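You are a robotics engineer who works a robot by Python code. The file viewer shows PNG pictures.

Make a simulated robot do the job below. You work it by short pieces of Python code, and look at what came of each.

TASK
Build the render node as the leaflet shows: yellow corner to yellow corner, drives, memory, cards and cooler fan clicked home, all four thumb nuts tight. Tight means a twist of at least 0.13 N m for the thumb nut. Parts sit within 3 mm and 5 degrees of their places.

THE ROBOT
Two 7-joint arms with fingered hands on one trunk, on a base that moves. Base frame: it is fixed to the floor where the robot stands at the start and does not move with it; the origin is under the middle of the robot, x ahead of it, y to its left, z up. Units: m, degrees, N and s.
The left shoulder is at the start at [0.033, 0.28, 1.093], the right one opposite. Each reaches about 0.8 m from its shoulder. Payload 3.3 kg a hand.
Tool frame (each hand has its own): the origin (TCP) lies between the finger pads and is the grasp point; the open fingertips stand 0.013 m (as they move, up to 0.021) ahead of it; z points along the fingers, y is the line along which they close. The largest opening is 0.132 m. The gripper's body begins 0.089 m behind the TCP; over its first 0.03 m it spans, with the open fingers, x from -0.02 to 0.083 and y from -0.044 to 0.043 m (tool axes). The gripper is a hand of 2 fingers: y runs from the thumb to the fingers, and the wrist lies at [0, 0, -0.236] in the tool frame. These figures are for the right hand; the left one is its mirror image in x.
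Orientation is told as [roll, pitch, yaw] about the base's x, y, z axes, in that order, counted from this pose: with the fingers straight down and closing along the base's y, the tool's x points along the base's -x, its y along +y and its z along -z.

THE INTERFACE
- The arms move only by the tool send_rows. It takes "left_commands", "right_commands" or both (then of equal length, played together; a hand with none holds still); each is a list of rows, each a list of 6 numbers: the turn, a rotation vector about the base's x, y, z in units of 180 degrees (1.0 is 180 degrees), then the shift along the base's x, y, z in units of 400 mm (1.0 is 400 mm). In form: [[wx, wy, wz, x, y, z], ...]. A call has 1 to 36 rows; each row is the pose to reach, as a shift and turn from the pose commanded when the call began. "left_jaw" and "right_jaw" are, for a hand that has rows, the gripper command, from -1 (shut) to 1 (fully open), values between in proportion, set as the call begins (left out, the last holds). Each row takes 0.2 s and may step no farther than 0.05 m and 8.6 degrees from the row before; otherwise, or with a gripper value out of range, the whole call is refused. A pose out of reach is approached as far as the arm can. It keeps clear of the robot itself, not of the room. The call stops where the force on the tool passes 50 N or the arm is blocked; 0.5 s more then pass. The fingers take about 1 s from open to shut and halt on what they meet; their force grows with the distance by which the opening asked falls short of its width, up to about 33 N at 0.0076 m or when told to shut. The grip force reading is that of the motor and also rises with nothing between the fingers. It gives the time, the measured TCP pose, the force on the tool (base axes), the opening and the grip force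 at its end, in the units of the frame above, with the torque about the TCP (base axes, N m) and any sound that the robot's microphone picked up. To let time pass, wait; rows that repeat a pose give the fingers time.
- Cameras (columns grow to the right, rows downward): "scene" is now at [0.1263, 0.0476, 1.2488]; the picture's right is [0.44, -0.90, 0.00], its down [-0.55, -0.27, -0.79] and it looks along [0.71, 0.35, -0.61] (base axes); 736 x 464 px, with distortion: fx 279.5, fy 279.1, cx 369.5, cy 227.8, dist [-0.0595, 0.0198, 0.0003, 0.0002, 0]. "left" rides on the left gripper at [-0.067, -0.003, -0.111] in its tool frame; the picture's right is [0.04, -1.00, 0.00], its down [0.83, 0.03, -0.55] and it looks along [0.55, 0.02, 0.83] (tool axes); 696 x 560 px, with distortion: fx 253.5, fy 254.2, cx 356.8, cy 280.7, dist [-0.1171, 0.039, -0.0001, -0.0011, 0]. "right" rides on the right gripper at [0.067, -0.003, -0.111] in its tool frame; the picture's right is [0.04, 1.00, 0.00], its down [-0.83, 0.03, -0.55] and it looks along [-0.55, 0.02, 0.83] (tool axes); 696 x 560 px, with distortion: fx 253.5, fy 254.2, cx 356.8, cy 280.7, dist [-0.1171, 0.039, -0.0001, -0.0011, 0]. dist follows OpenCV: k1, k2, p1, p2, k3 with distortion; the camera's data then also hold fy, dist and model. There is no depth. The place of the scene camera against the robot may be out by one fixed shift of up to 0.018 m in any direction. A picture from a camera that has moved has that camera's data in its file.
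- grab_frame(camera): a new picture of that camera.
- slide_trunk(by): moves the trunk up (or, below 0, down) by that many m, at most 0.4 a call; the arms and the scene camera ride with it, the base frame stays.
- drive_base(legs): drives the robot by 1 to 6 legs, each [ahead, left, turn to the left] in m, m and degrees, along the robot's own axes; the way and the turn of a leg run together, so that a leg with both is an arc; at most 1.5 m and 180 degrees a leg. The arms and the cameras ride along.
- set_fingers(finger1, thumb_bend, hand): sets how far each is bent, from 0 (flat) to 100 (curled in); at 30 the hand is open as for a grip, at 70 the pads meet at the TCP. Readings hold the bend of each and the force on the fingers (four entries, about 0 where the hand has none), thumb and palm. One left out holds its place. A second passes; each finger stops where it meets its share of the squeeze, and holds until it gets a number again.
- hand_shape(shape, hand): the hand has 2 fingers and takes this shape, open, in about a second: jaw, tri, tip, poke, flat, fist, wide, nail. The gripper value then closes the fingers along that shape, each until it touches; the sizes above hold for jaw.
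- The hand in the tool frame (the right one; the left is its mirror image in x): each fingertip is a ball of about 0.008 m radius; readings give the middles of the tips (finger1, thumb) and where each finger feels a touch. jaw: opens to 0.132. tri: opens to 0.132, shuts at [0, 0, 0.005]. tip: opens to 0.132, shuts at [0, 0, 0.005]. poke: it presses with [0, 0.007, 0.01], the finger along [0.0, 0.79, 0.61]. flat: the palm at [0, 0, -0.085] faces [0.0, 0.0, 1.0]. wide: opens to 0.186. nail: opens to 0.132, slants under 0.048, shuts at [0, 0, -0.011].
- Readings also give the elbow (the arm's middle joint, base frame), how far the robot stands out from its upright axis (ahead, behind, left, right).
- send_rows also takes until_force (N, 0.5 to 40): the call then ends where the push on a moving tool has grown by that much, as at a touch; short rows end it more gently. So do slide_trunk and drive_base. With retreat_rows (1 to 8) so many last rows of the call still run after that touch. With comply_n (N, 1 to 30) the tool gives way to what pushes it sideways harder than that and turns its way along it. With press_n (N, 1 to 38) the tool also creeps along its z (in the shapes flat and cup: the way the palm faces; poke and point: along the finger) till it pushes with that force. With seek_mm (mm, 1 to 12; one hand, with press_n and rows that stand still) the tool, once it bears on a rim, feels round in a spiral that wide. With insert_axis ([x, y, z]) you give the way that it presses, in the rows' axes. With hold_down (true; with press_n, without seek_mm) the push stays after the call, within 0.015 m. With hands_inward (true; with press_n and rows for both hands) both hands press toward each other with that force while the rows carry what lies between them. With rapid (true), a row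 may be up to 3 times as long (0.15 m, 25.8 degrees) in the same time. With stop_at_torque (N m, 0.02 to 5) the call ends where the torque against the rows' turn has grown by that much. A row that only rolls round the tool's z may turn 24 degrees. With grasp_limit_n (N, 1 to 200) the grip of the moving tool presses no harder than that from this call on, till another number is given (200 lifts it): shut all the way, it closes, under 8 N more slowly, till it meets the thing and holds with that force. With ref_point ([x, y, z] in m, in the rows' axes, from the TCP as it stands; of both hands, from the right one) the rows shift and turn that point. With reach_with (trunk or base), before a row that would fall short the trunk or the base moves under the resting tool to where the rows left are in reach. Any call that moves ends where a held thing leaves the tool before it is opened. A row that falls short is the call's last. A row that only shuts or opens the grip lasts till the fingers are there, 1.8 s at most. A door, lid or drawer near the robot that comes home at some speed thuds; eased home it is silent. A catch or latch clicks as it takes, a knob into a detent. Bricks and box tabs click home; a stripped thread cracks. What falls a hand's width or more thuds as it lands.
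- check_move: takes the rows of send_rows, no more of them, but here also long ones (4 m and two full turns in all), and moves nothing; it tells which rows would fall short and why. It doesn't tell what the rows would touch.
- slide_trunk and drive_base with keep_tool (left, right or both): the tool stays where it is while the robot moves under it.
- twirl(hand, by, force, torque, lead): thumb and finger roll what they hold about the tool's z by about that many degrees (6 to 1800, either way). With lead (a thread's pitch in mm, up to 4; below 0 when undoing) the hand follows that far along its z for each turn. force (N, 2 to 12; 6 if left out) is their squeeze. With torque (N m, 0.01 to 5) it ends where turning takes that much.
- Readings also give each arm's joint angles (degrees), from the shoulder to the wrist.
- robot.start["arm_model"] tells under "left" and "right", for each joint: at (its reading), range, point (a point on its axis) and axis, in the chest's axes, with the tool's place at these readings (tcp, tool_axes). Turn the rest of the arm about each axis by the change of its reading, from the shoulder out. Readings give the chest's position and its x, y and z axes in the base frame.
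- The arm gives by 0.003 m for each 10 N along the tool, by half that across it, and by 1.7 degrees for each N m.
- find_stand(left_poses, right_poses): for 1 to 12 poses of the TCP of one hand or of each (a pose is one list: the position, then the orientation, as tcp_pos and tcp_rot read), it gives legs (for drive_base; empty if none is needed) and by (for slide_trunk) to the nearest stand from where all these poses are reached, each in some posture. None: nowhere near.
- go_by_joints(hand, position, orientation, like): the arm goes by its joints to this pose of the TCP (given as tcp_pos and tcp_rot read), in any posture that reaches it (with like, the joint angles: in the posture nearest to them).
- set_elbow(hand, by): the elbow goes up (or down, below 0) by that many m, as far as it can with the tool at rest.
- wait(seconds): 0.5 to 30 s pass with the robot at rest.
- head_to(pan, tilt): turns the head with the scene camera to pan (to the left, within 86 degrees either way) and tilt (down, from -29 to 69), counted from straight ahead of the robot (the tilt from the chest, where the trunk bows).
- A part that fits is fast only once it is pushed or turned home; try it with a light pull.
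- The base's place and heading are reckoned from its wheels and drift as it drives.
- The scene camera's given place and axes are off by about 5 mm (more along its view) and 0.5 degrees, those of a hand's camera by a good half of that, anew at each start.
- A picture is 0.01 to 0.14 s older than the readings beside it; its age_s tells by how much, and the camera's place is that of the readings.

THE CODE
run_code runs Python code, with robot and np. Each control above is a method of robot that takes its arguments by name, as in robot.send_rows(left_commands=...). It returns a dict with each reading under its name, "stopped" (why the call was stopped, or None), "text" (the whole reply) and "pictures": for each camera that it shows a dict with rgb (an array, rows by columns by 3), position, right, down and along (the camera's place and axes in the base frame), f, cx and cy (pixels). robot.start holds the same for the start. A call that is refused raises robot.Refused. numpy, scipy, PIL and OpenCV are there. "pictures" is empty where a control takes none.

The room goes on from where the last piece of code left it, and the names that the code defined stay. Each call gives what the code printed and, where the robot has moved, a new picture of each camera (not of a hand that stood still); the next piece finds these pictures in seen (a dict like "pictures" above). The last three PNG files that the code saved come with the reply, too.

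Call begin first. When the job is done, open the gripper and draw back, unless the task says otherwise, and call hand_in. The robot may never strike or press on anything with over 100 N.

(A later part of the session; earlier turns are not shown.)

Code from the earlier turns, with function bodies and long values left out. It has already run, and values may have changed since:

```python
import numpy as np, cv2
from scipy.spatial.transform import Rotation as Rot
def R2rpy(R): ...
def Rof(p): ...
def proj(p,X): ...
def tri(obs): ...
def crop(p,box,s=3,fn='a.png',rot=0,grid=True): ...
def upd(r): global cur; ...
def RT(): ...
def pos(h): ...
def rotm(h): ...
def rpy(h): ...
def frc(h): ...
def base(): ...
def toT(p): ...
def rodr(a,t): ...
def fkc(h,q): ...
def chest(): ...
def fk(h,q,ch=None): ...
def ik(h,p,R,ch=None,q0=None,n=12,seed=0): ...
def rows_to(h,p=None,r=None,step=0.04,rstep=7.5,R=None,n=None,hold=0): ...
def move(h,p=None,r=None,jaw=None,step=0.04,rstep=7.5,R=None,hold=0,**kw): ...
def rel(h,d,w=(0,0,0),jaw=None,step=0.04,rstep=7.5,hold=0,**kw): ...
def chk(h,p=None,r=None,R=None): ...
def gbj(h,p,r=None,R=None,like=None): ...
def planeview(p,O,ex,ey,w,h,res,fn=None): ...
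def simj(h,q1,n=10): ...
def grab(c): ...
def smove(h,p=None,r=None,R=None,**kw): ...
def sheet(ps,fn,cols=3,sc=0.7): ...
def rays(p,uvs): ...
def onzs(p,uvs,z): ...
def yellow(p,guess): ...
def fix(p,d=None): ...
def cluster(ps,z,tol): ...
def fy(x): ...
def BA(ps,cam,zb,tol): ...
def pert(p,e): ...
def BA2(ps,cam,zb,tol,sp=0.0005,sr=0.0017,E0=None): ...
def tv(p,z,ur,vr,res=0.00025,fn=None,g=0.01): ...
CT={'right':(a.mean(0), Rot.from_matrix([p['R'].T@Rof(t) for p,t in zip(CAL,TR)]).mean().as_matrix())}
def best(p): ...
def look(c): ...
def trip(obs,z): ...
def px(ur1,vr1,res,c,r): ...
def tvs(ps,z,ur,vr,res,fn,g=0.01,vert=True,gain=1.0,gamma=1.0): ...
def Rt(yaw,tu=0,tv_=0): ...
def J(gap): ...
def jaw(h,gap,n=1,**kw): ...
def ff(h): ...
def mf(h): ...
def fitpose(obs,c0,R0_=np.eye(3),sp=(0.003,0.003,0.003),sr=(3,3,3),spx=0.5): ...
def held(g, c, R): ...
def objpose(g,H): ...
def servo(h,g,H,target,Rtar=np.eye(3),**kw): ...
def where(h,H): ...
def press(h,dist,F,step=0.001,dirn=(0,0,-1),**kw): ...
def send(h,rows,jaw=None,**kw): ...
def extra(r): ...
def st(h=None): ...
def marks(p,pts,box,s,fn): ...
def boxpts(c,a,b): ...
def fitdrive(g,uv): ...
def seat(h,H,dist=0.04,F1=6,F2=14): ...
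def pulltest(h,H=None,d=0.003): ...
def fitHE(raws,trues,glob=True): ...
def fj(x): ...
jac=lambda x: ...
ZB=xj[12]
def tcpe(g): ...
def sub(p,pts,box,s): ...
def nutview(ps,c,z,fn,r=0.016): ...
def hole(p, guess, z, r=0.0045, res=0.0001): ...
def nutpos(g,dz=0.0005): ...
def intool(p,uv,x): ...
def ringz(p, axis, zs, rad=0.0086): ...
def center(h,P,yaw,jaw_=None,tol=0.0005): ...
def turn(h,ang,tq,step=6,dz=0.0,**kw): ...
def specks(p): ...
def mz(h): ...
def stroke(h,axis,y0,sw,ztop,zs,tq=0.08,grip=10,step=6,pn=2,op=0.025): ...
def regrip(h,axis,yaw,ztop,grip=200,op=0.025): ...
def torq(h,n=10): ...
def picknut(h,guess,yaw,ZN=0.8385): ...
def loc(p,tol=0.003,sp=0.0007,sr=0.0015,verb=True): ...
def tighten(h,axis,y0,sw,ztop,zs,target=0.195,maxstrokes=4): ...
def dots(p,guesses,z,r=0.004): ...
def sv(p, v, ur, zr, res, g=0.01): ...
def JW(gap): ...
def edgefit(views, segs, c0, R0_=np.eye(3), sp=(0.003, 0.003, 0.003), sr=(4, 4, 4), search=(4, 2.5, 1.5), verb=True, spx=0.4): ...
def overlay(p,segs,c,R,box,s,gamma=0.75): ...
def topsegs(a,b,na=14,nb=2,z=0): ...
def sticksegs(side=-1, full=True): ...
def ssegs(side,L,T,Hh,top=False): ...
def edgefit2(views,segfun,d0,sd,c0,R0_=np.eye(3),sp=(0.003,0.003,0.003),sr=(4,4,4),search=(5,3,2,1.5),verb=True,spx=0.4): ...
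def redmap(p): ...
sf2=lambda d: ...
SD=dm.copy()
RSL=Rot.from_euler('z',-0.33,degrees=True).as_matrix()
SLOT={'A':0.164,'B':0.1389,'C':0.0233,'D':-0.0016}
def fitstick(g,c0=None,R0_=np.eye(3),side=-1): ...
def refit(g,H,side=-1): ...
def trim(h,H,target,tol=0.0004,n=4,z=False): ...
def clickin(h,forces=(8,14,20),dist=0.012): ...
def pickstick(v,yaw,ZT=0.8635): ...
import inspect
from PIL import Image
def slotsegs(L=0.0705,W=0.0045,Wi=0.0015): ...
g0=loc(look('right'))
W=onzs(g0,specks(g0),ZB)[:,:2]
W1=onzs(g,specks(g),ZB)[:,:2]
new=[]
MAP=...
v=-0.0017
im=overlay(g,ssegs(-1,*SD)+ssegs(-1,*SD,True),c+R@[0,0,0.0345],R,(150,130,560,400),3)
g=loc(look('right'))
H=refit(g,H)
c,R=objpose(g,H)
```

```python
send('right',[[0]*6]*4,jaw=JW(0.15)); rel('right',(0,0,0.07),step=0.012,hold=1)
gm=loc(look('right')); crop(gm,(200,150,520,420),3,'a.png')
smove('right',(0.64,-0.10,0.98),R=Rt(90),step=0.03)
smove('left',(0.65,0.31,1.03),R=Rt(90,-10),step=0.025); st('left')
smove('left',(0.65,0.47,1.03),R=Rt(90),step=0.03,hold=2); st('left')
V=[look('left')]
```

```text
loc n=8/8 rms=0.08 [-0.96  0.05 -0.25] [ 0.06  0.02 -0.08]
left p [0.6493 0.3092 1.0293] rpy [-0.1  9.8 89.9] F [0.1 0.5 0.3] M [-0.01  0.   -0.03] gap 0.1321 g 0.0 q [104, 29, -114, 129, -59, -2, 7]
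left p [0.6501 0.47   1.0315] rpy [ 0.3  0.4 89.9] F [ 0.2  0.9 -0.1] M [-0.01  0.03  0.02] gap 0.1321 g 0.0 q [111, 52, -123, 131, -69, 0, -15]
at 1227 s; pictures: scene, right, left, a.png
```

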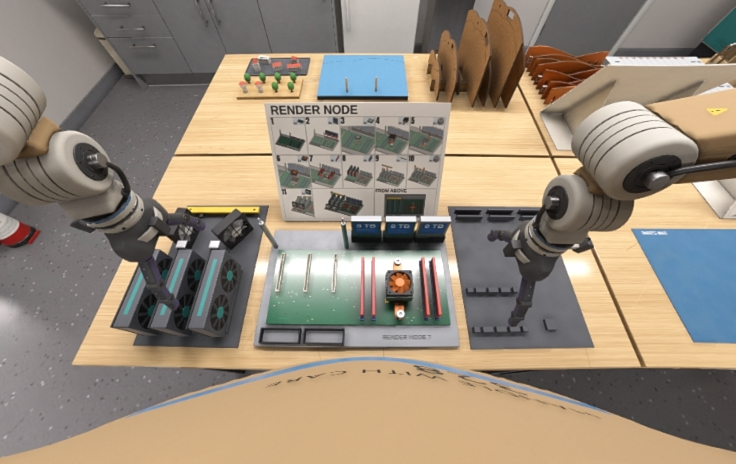

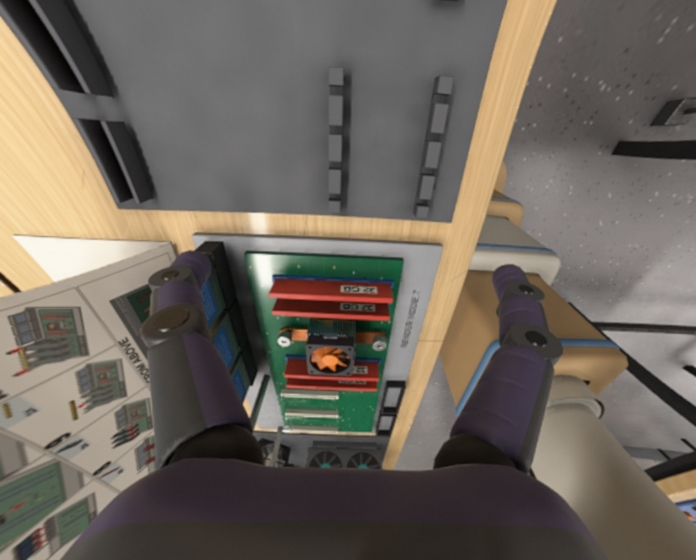

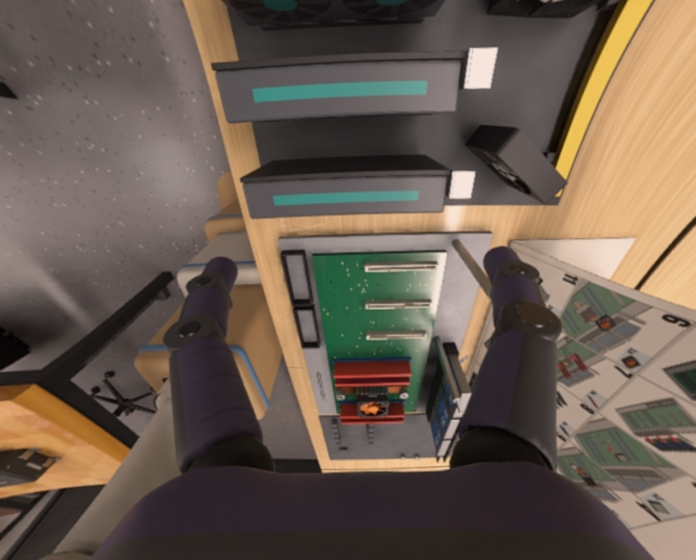

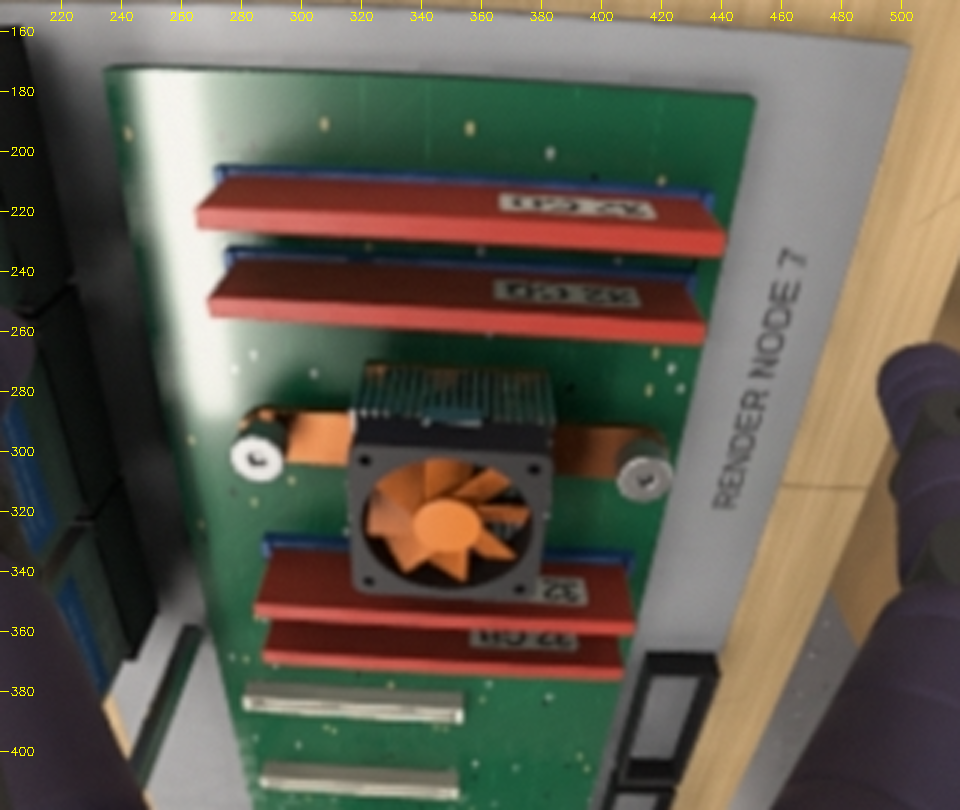

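```python
for p,R_ in [((0.65,0.56,1.02),Rt(90)),((0.65,0.66,1.02),Rt(90)),((0.70,0.55,1.02),Rt(45)),((0.74,0.53,1.02),Rt(0))]:
    try:
        smove('left',p,R=R_,step=0.03,hold=2); st('left'); V.append(look('left'))
    except Exception as e: print(p,e)
def sheet2(ps,fn,s=1.0,cols=2):
    ims=[cv2.resize(p['rgb'],None,fx=s,fy=s,interpolation=cv2.INTER_CUBIC) for p in ps]
    while len(ims)%cols: ims.append(np.zeros_like(ims[0]))
    Image.fromarray(np.vstack([np.hstack(ims[i:i+cols]) for i in range(0,len(ims),cols)])).save(fn)
sheet2(V[1:5],'a.png')
```

```text
left p [0.6506 0.5589 1.0182] rpy [-0.2  0.  90.3] F [0.1 0.4 0.2] M [ 0.03 -0.01  0.02] gap 0.1321 g 0.0 q [116, 67, -130, 123, -71, -1, -38]
left p [0.6495 0.6616 1.0198] rpy [-0.1 -0.2 89.8] F [-0.1 -0.6  0.8] M [0.04 0.02 0.  ] gap 0.1321 g 0.1 q [119, 79, -130, 106, -77, 2, -65]
left p [0.6997 0.5506 1.0194] rpy [ 0.   0.2 44.9] F [-0.3 -0.2  0.1] M [-0.01  0.   -0.01] gap 0.1321 g 0.0 q [111, 58, -127, 111, -68, 4, -85]
left p [0.7398 0.5294 1.022 ] rpy [-0.2  0.   0.1] F [0.2 0.5 0.3] M [ 0.01  0.02 -0.02] gap 0.1321 g 0.0 q [109, 50, -125, 102, -68, 7, -130]
at 1234 s; pictures: scene, left, a.png
```

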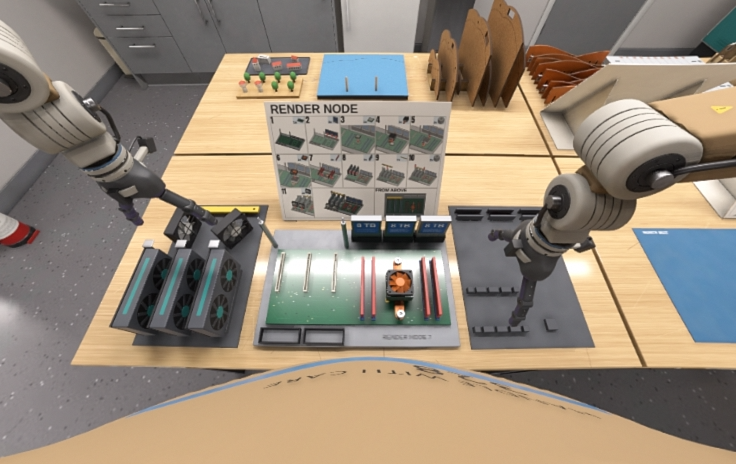

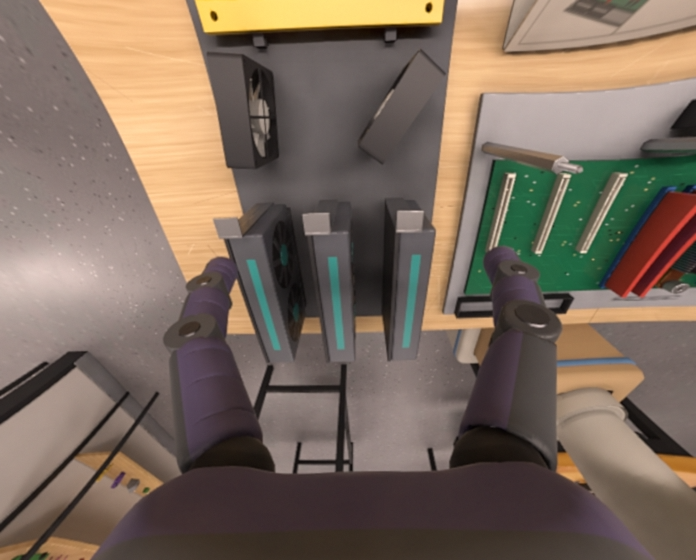

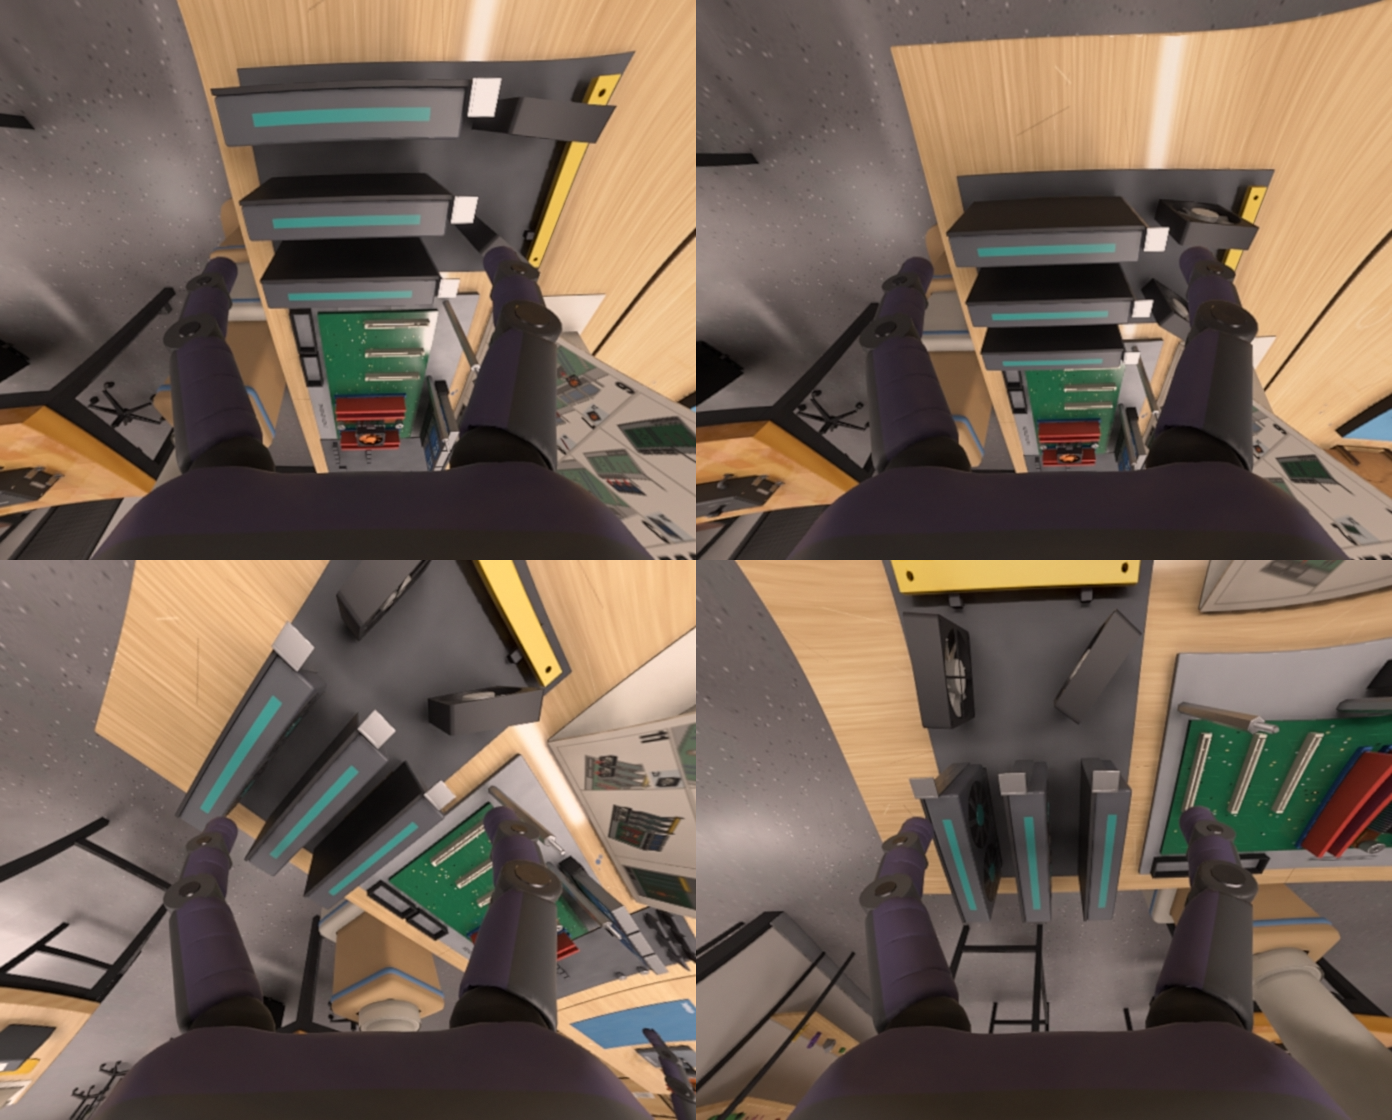

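```python
print([ (k,type(v).__name__) for k,v in V[0].items() if k!='rgb'])
def cropg(p,box,s,fn,gamma=0.6):
    q=dict(p); q['rgb']=np.clip(255*(p['rgb']/255.)**gamma,0,255).astype('u1'); crop(q,box,s,fn)
cropg(V[1],(190,50,530,320),4,'a.png'); cropg(V[4],(200,180,450,380),5,'b.png'); cropg(V[2],(230,160,500,380),5,'c.png')
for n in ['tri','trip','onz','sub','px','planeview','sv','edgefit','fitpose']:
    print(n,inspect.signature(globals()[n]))
```

```text
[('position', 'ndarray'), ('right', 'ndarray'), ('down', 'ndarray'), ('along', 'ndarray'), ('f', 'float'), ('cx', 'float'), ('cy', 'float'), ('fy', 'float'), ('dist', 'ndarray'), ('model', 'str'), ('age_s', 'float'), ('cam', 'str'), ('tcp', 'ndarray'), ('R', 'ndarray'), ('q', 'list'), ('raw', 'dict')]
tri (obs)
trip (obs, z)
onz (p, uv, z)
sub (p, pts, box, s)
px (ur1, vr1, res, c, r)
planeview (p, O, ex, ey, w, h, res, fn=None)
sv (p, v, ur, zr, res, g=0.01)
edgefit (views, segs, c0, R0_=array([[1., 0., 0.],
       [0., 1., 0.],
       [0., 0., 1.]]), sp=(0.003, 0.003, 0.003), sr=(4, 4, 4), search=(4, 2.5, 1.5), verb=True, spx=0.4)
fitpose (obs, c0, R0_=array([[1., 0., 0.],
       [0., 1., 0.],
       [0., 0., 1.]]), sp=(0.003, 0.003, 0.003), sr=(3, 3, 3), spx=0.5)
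at 1234 s; pictures: a.png, b.png, c.png
```

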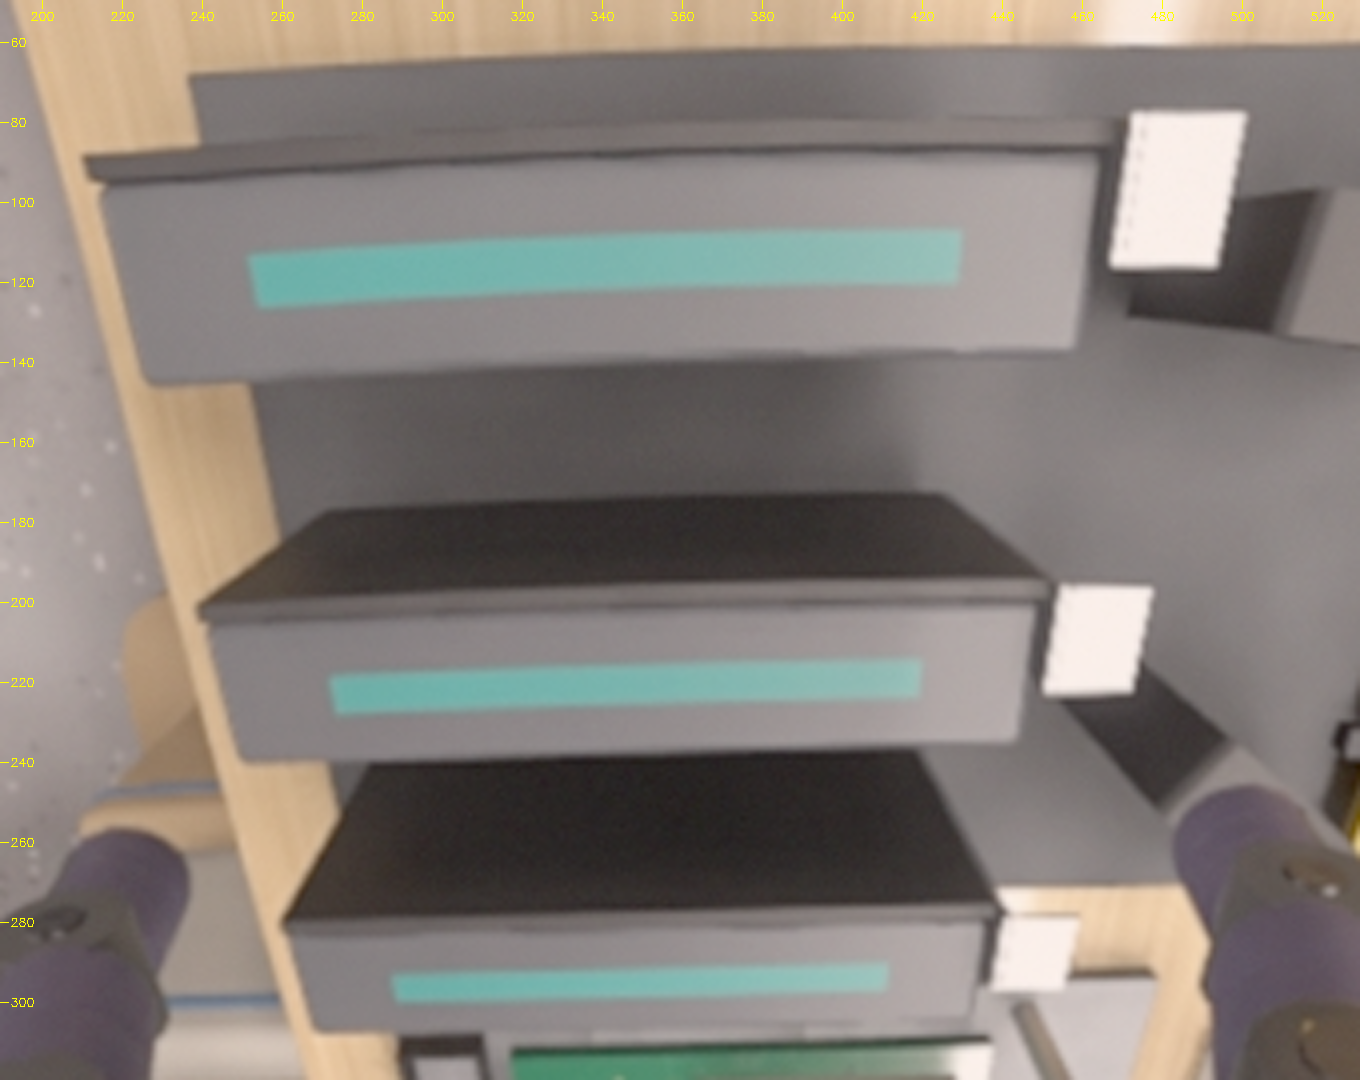

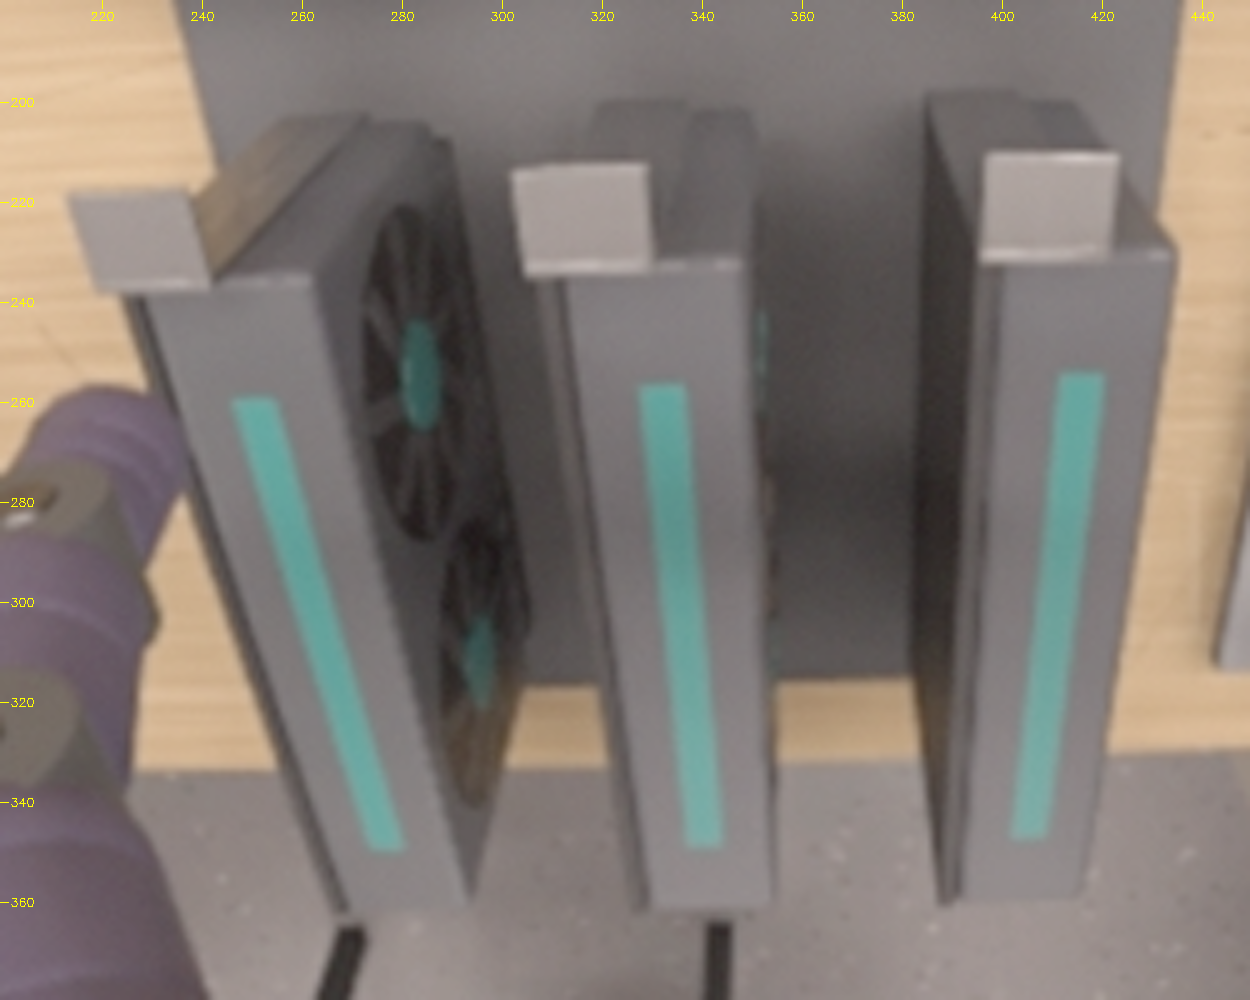

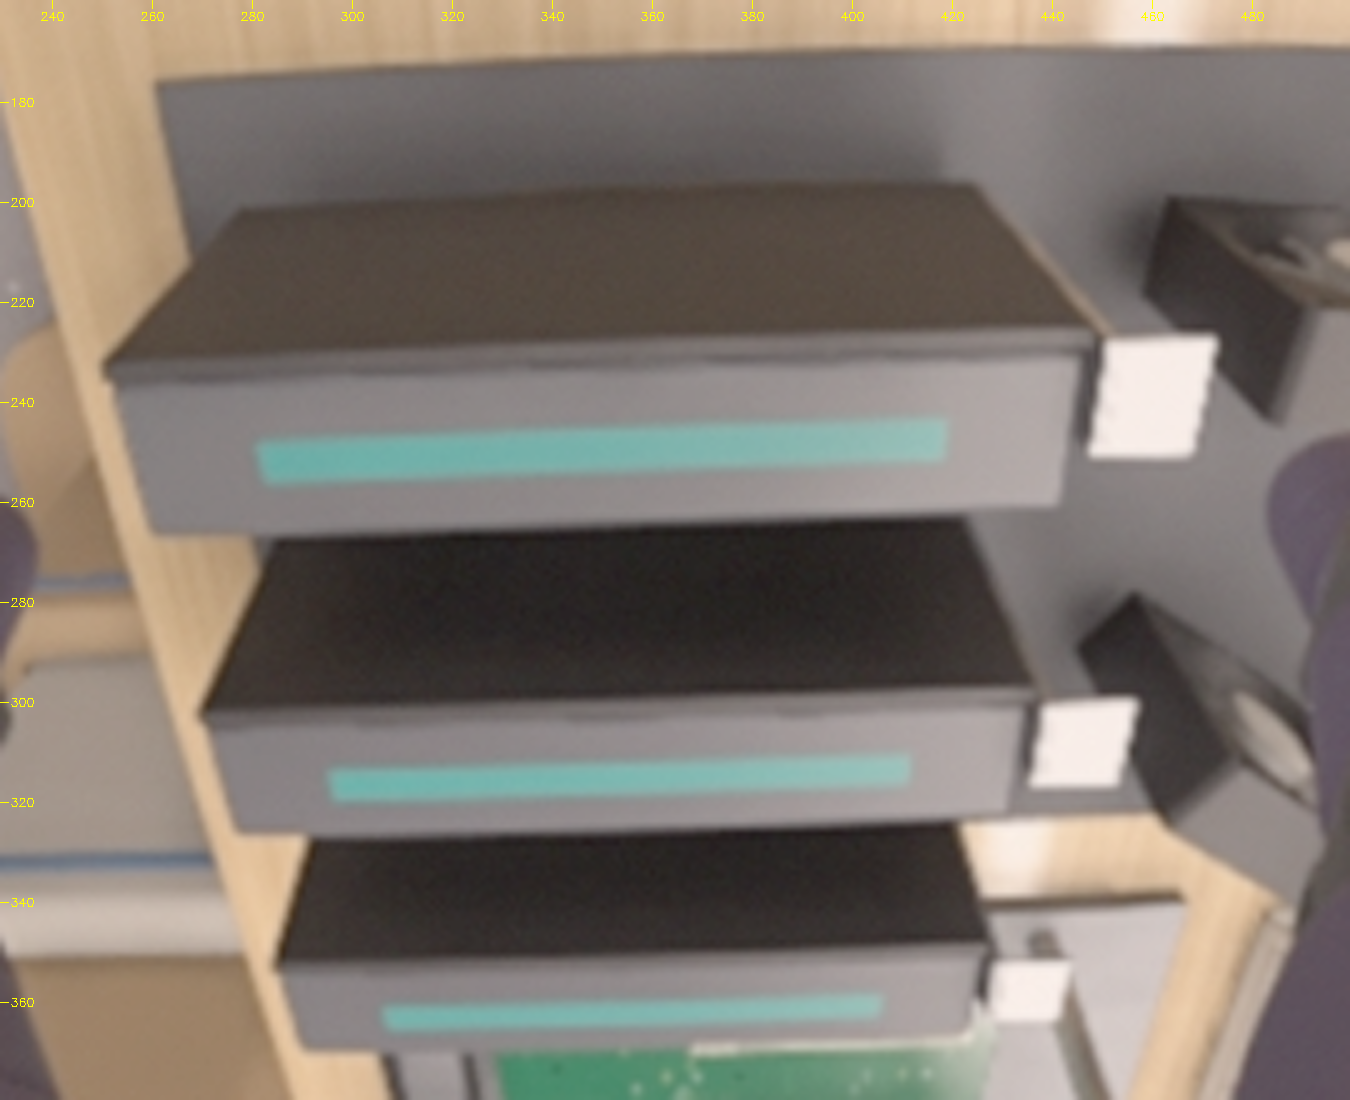

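```python
b1,b2,b4=(190,50),(230,160),(200,180)
def P(p,xy,b,s): return (p,np.array([b[0]+xy[0]/s-0.5,b[1]+xy[1]/s-0.5]))
pts={
'3 stripe F+v':[(1,(247,255)),(2,(256,441)),(4,(369,852))],
'3 stripe B+v':[(1,(963,229)),(2,(949,417)),(4,(231,398))],
'3 stripe B-v':[(1,(958,284)),(2,(946,461)),(4,(278,397))],
'3 stripe F-v':[(1,(258,308)),(2,(264,486)),(4,(406,850))],
'3 tab F+v':[(1,(1131,110)),(2,(1105,337)),(4,(100,291))],
'3 tab B+v':[(1,(1248,110)),(2,(1218,335)),(4,(68,191))],
'3 tab B-v':[(1,(1219,268)),(2,(1194,458)),(4,(188,189))],
'3 tab F-v':[(1,(1110,267)),(2,(1088,458)),(4,(212,288))],
'3 shr B-v':[(1,(1077,349)),(2,(1061,504)),(4,(312,275))],
'3 shr F-v':[(1,(148,386)),(2,(152,535)),(4,(470,905))],
'3 shr F+v':[(1,(101,186)),(2,(116,382))],
'3 bp F+v':[(1,(82,156)),(2,(103,361)),(4,(335,912))],
'2 stripe F+v':[(1,(329,676)),(2,(328,770)),(4,(686,848))],
'2 stripe B+v':[(1,(923,658)),(2,(911,754)),(4,(639,384))],
'2 stripe B-v':[(1,(920,697)),(2,(909,784)),(4,(686,383))],
'2 stripe F-v':[(1,(337,715)),(2,(334,802)),(4,(723,847))],
'2 bp F+v':[(1,(197,606)),(2,(200,711))],
'2 bp B+v':[(1,(1050,578)),(2,(1036,685))],
'2 bp Flow':[(1,(326,511)),(4,(597,688))],
'1 stripe F+v':[(1,(391,975)),(2,(382,1007)),(4,(1010,840))],
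'1 stripe B+v':[(1,(889,962)),(2,(884,993)),(4,(1060,373))],
'1 stripe B-v':[(1,(887,990)),(2,(882,1017)),(4,(1106,373))],
'1 stripe F-v':[(1,(396,1002)),(2,(387,1030)),(4,(1047,839))],
}
BX={1:(b1,4),2:(b2,5),4:(b4,5)}
for k,o in pts.items():
    r=tri([P(V[i],xy,*BX[i]) for i,xy in o]); print(k,r)
```

```text
3 stripe F+v (array([0.5807, 0.6343, 0.933 ]), [0.0002, 0.0003, 0.0002])
3 stripe B+v (array([0.7007, 0.6336, 0.9319]), [0.0003, 0.0004, 0.0001])
3 stripe B-v (array([0.7007, 0.6251, 0.9318]), [0.0004, 0.0007, 0.0004])
3 stripe F-v (array([0.5806, 0.6257, 0.9326]), [0.0003, 0.0002, 0.0002])
3 tab F+v (array([0.7246, 0.6494, 0.9361]), [0.0002, 0.0003, 0.0002])
3 tab B+v (array([0.7431, 0.6493, 0.9366]), [0.0003, 0.0008, 0.0008])
3 tab B-v (array([0.7426, 0.6277, 0.9384]), [0.0003, 0.0006, 0.0006])
3 tab F-v (array([0.7245, 0.6281, 0.9376]), [0.0004, 0.0002, 0.0003])
3 shr B-v (array([0.7234, 0.6145, 0.9297]), [0.0006, 0.0007, 0.0009])
3 shr F-v (array([0.5565, 0.6151, 0.9296]), [0.0001, 0.0004, 0.0003])
3 shr F+v (array([0.5574, 0.6457, 0.9302]), [0.0, 0.0])
3 bp F+v (array([0.5559, 0.6497, 0.9306]), [0.0002, 0.0003, 0.0003])
2 stripe F+v (array([0.5803, 0.5596, 0.9328]), [0.0001, 0.0001, 0.0002])
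2 stripe B+v (array([0.7002, 0.5586, 0.9318]), [0.0004, 0.0003, 0.0001])
2 stripe B-v (array([0.7003, 0.5503, 0.9318]), [0.0004, 0.0004, 0.0003])
2 stripe F-v (array([0.5802, 0.5511, 0.9328]), [0.0003, 0.0002, 0.0002])
2 bp F+v (array([0.5566, 0.5753, 0.932 ]), [0.0002, 0.0002])
2 bp B+v (array([0.724 , 0.5745, 0.9313]), [0.0003, 0.0003])
2 bp Flow (array([0.5688, 0.5848, 0.8688]), [0.0055, 0.0055])
1 stripe F+v (array([0.5796, 0.4846, 0.9326]), [0.0004, 0.0002, 0.0003])
1 stripe B+v (array([0.6999, 0.4835, 0.9315]), [0.0007, 0.0007, 0.0003])
1 stripe B-v (array([0.7   , 0.4754, 0.9321]), [0.0008, 0.0007, 0.0004])
1 stripe F-v (array([0.5793, 0.4761, 0.9325]), [0.0007, 0.0004, 0.0004])
at 1234 s; pictures: none, as the robot has not moved
```

```python
def stripesegs(L=0.060,W=0.0042):
    return [((-L*.9,W,0),(L*.9,W,0),14),((-L*.9,-W,0),(L*.9,-W,0),14),((L,-W*.5,0),(L,W*.5,0),3),((-L,-W*.5,0),(-L,W*.5,0),3)]
def tabsegs(x0=0.0843,x1=0.1025,y0=-0.002,y1=0.020,z=0.005):
    m=0.003
    return [((x0+m,y0,z),(x1-m,y0,z),4),((x0+m,y1,z),(x1-m,y1,z),4),((x0,y0+m,z),(x0,y1-m,z),4),((x1,y0+m,z),(x1,y1-m,z),4)]
CARD={}
for k,v in [(1,0.480),(2,0.5549),(3,0.6297)]:
    c,R,d=edgefit2(V[:5] if k<3 else V[1:5],lambda d:[stripesegs(*d[:2])+tabsegs(*d[2:])]*5,(0.06,0.0042,0.0843,0.1025,-0.002,0.020,0.005),(0.002,)*7,(0.640,v,0.9323),sr=(0.3,0.5,1),search=(3,2,1.5),verb=False)
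    print(k,c,np.degrees(Rot.from_matrix(R).as_rotvec()).round(2),d); CARD[k]=c
smove('left',(0.642,0.4825,0.985),R=Rt(-0.3),jaw=J(0.056),step=0.025,hold=3); st('left')
g=look('left'); V.append(g)
Image.fromarray(overlay(g,stripesegs()+tabsegs(),CARD[1],RSL,(200,60,500,420),3)).save('a.png')
```

```text
1 [0.6394 0.4793 0.9313] [ 0.03 -0.09 -0.19] [ 0.0605  0.0043  0.0841  0.1026 -0.0011  0.0202  0.0057]
2 [0.6398 0.5545 0.9315] [-0.3  -0.09 -0.22] [ 0.0603  0.0042  0.0841  0.1027 -0.0014  0.0202  0.0054]
3 [0.6405 0.6297 0.9322] [-0.31  0.14 -0.3 ] [ 0.0601  0.0042  0.0836  0.1022 -0.0013  0.0201  0.0055]
left p [0.6427 0.4823 0.9846] rpy [ 0.2 -0.2 -0.4] F [ 0.3 -0.2 -0.5] M [-0.02 -0.03 -0.02] gap 0.0484 g 0.0 q [103, 54, -124, 128, -66, -9, -110]
at 1236 s; pictures: scene, left, a.png
```

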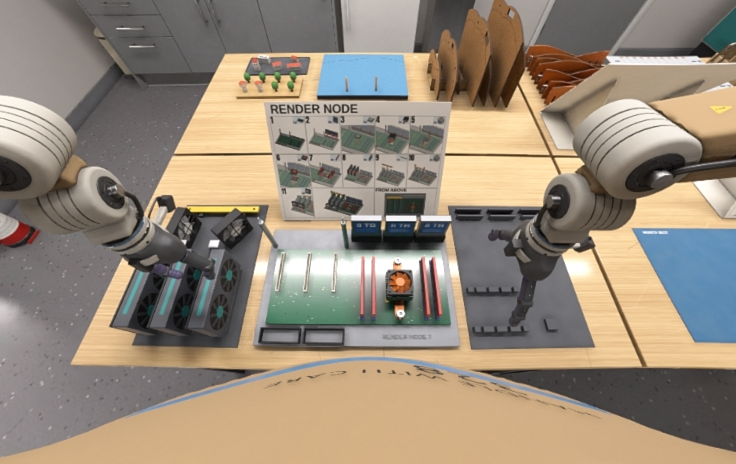

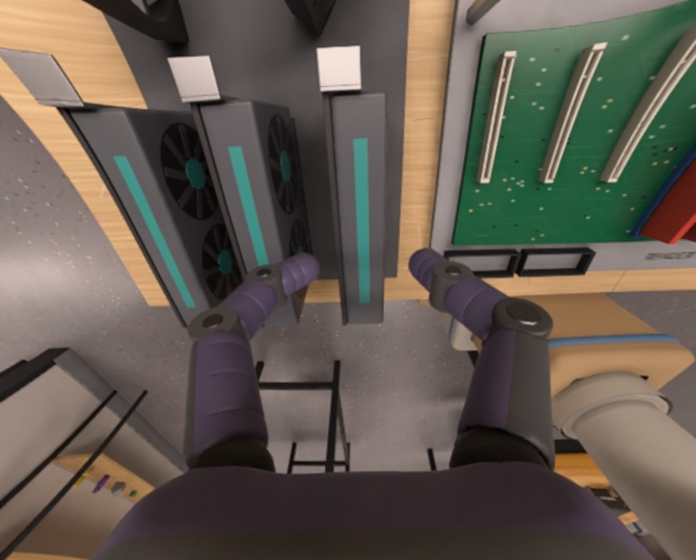

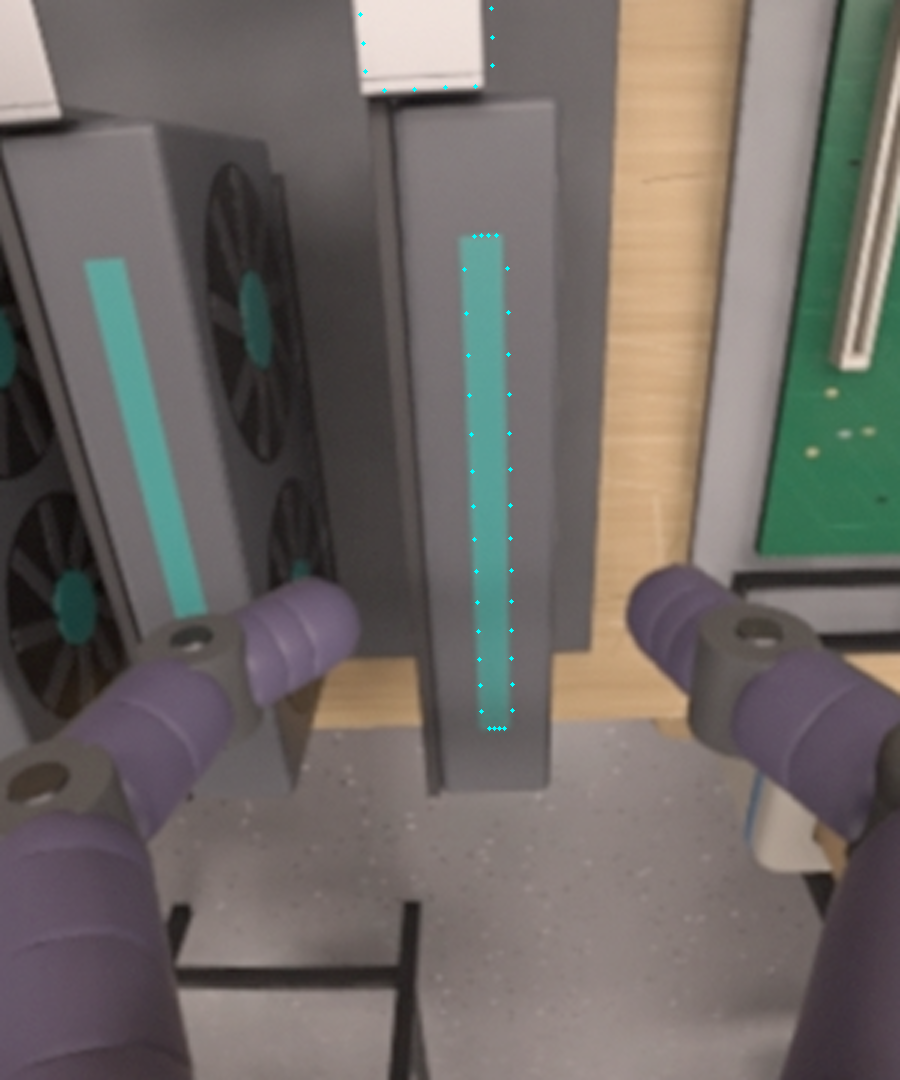

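```python
r=upd(robot.wait(0.5)); st('left'); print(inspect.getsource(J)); print([l for l in r['text'].split('\n') if 'left' in l][:8])
g=look('left')
def toolplane(g,x,yr,zr,res,fn):
    Rt_=g['R']; O=tcpe(g)
    ys=np.arange(yr[0],yr[1],res); zs=np.arange(zr[0],zr[1],res); Y,Z=np.meshgrid(ys,zs)
    X=O+np.c_[np.full(Y.size,x),Y.ravel(),Z.ravel()]@Rt_.T
    uv=proj(g,X).reshape(Y.shape+(2,)).astype('f4'); im=cv2.remap(np.clip(255*(g['rgb']/255.)**0.7,0,255).astype('u1'),uv[...,0],uv[...,1],cv2.INTER_CUBIC).copy()
    for y in np.arange(np.ceil(yr[0]/0.01),yr[1]/0.01):
        k=int((y*0.01-yr[0])/res); cv2.line(im,(k,0),(k,im.shape[0]),(255,255,0),1); cv2.putText(im,'%d'%(y*10),(k+2,12),0,0.4,(255,255,0))
    for z in np.arange(np.ceil(zr[0]/0.01),zr[1]/0.01):
        k=int((z*0.01-zr[0])/res); cv2.line(im,(0,k),(im.shape[1],k),(255,255,0),1); cv2.putText(im,'%d'%(z*10),(2,k-2),0,0.4,(255,255,0))
    Image.fromarray(im).save(fn)
toolplane(g,0.0,(-0.09,0.09),(-0.06,0.03),0.00016,'a.png'); toolplane(g,-0.010,(-0.09,0.09),(-0.06,0.03),0.00016,'b.png')
```

```text
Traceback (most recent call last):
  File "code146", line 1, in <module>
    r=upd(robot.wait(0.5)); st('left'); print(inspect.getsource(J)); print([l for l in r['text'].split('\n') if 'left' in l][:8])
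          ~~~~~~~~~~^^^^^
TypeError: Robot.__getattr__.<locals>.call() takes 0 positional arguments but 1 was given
at 1236 s; pictures: none, as the robot has not moved
```

```python
r=upd(robot.wait(seconds=0.5)); st('left'); print([l for l in r['text'].split('\n') if 'left' in l][:8])
g=look('left')
def toolplane(g,x,yr,zr,res,fn):
    Rt_=g['R']; O=tcpe(g)
    ys=np.arange(yr[0],yr[1],res); zs=np.arange(zr[0],zr[1],res); Y,Z=np.meshgrid(ys,zs)
    X=O+np.c_[np.full(Y.size,x),Y.ravel(),Z.ravel()]@Rt_.T
    uv=proj(g,X).reshape(Y.shape+(2,)).astype('f4'); im=cv2.remap(np.clip(255*(g['rgb']/255.)**0.7,0,255).astype('u1'),uv[...,0],uv[...,1],cv2.INTER_CUBIC).copy()
    for y in np.arange(np.ceil(yr[0]/0.01),yr[1]/0.01):
        k=int((y*0.01-yr[0])/res); cv2.line(im,(k,0),(k,im.shape[0]),(255,255,0),1); cv2.putText(im,'%d'%(y*10),(k+2,12),0,0.4,(255,255,0))
    for z in np.arange(np.ceil(zr[0]/0.01),zr[1]/0.01):
        k=int((z*0.01-zr[0])/res); cv2.line(im,(0,k),(im.shape[1],k),(255,255,0),1); cv2.putText(im,'%d'%(z*10),(2,k-2),0,0.4,(255,255,0))
    Image.fromarray(im).save(fn)
toolplane(g,0.0,(-0.09,0.09),(-0.06,0.03),0.00016,'a.png'); toolplane(g,-0.010,(-0.09,0.09),(-0.06,0.03),0.00016,'b.png')
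```

```text
left p [0.6427 0.4824 0.9846] rpy [ 0.2 -0.2 -0.4] F [ 0.  -0.6 -0.1] M [-0.03 -0.01  0.  ] gap 0.0551 g 0.0 q [103, 54, -124, 128, -66, -9, -110]
['left_tcp_pos: [0.4622, 0.6574, 0.9846]', 'left_tcp_rot: [0.2, -0.2, 17.6]', 'left_contact_force: [0.2, -0.6, -0.1]', 'left_mean force: [0.72, 0.13, 0.34]', 'left_moment: [-0.03, -0.02, 0.0]', 'left_finger_gap: 0.0551', 'left_grasp_force: 0.0', 'left_shape: jaw']
at 1237 s; pictures: scene, left, a.png, b.png
```

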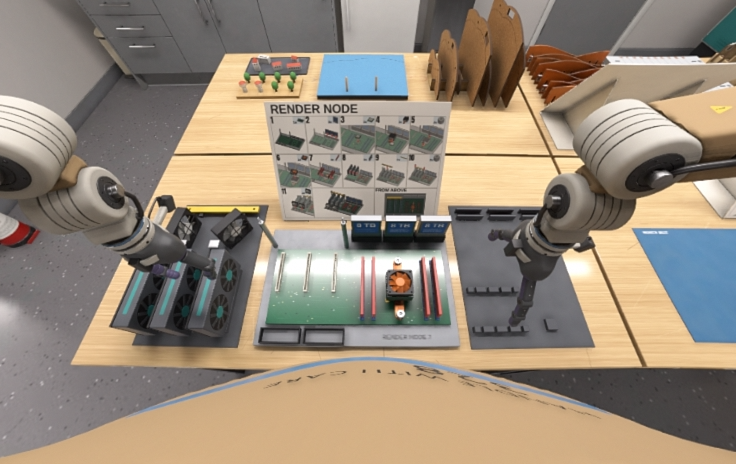

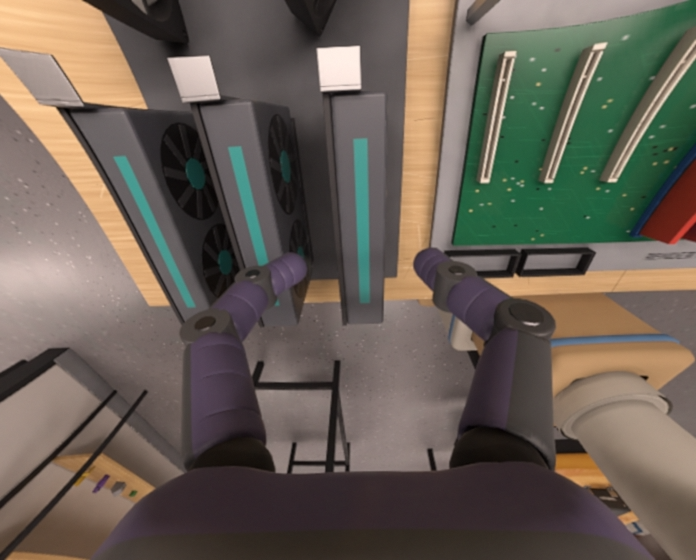

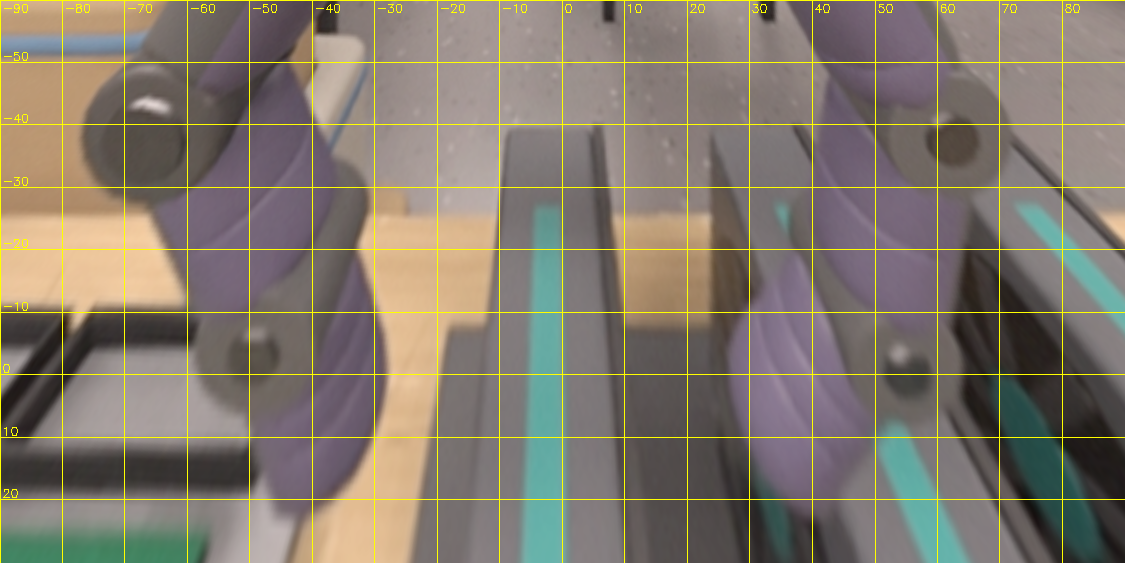

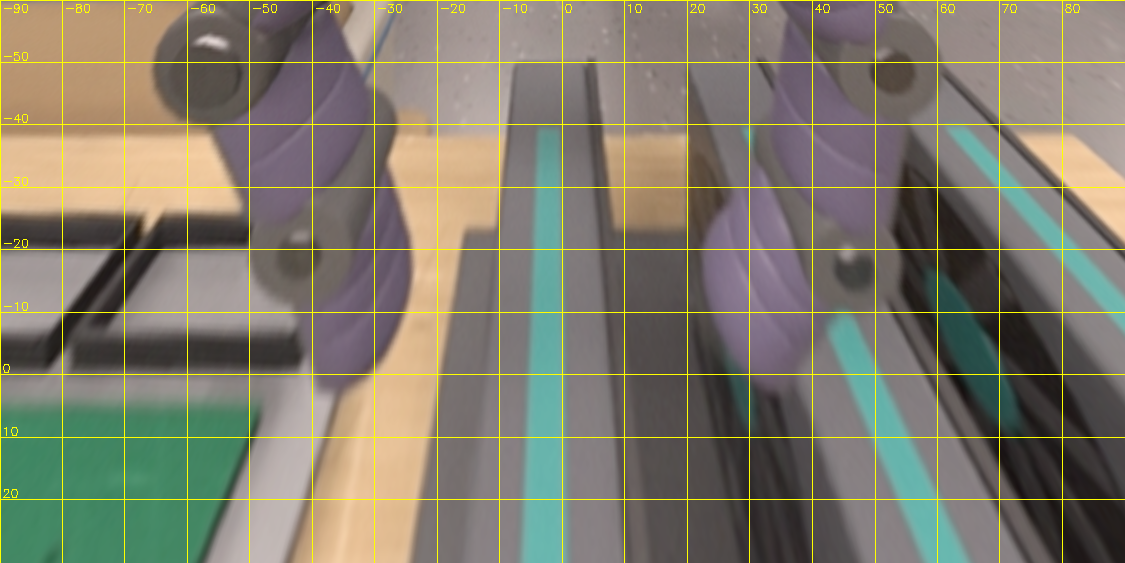

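```python
CD=(0.0603,0.0042,0.0840,0.1025,-0.0013,0.0202,0.0055)
def cardtop(): return stripesegs(*CD[:2])+tabsegs(*CD[2:])
def fitcard(g,c0,R0=np.eye(3),sp=(0.003,0.003,0.0015),sr=(0.3,0.5,1.5),search=(4,2.5,1.5),verb=True):
    c,R,_=edgefit2([g],lambda d:[cardtop()],(0,),(1,),c0,R0,sp=sp,sr=sr,search=search,verb=verb); return c,R
def pickcard(k,du=0.004):
    g=look('left'); c,R=fitcard(g,CARD[k],RSL)
    rel('left',np.r_[(c+R@[du,0.0025,0])[:2],0.955]-tcpe(g),step=0.01,hold=2)
    g=look('left'); c,R=fitcard(g,c,R)
    yw=np.degrees(Rot.from_matrix(R).as_rotvec())[2]-R2rpy(Rof(g)@CT['left'][1].T)[2]
    rel('left',c+R@[du,0.0025,-0.007]-tcpe(g),(0,0,yw),step=0.004,hold=2,until_force=4)
    g=look('left'); c,R=fitcard(g,c,R); e=c+R@[du,0.0025,-0.007]-tcpe(g); print('err',(e*1000).round(1),yw); st('left')
    return g,c,R,e
g,c,R,e=pickcard(1)
Image.fromarray(overlay(g,cardtop(),c,R,(220,0,500,420),2)).save('a.png')
```

```text
fit c [0.6392 0.4801 0.9309] rot [-0.04  0.21 -0.24] dims [0.] res [{0: -0.1, 1: 0.1, 2: 0.1, 3: -0.0, 4: 0.1, 5: -0.0, 6: -0.1, 7: 0.1}]
fit c [0.639  0.4804 0.9314] rot [-0.12  0.44 -0.33] dims [0.] res [{0: -0.1, 1: 0.1, 2: 0.3, 3: 0.0, 4: 0.2, 5: -0.0, 6: -0.3, 7: 0.1}]
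fit c [0.6397 0.4792 0.931 ] rot [-0.2   0.29 -0.22] dims [0.] res [{0: -0.1, 1: 0.1, 2: 0.7, 3: -0.1, 4: 0.2, 5: -0.1, 6: -0.2}]
err [ 0.2 -0.  -0.1] 0.024630650186982628
left p [0.6444 0.4814 0.9244] rpy [ 0.2 -0.2 -0.4] F [-0.4  0.9  0.2] M [-0.01  0.03 -0.04] gap 0.0552 g 0.1 q [91, 51, -124, 120, -60, -16, -116]
at 1240 s; pictures: scene, left, a.png
```

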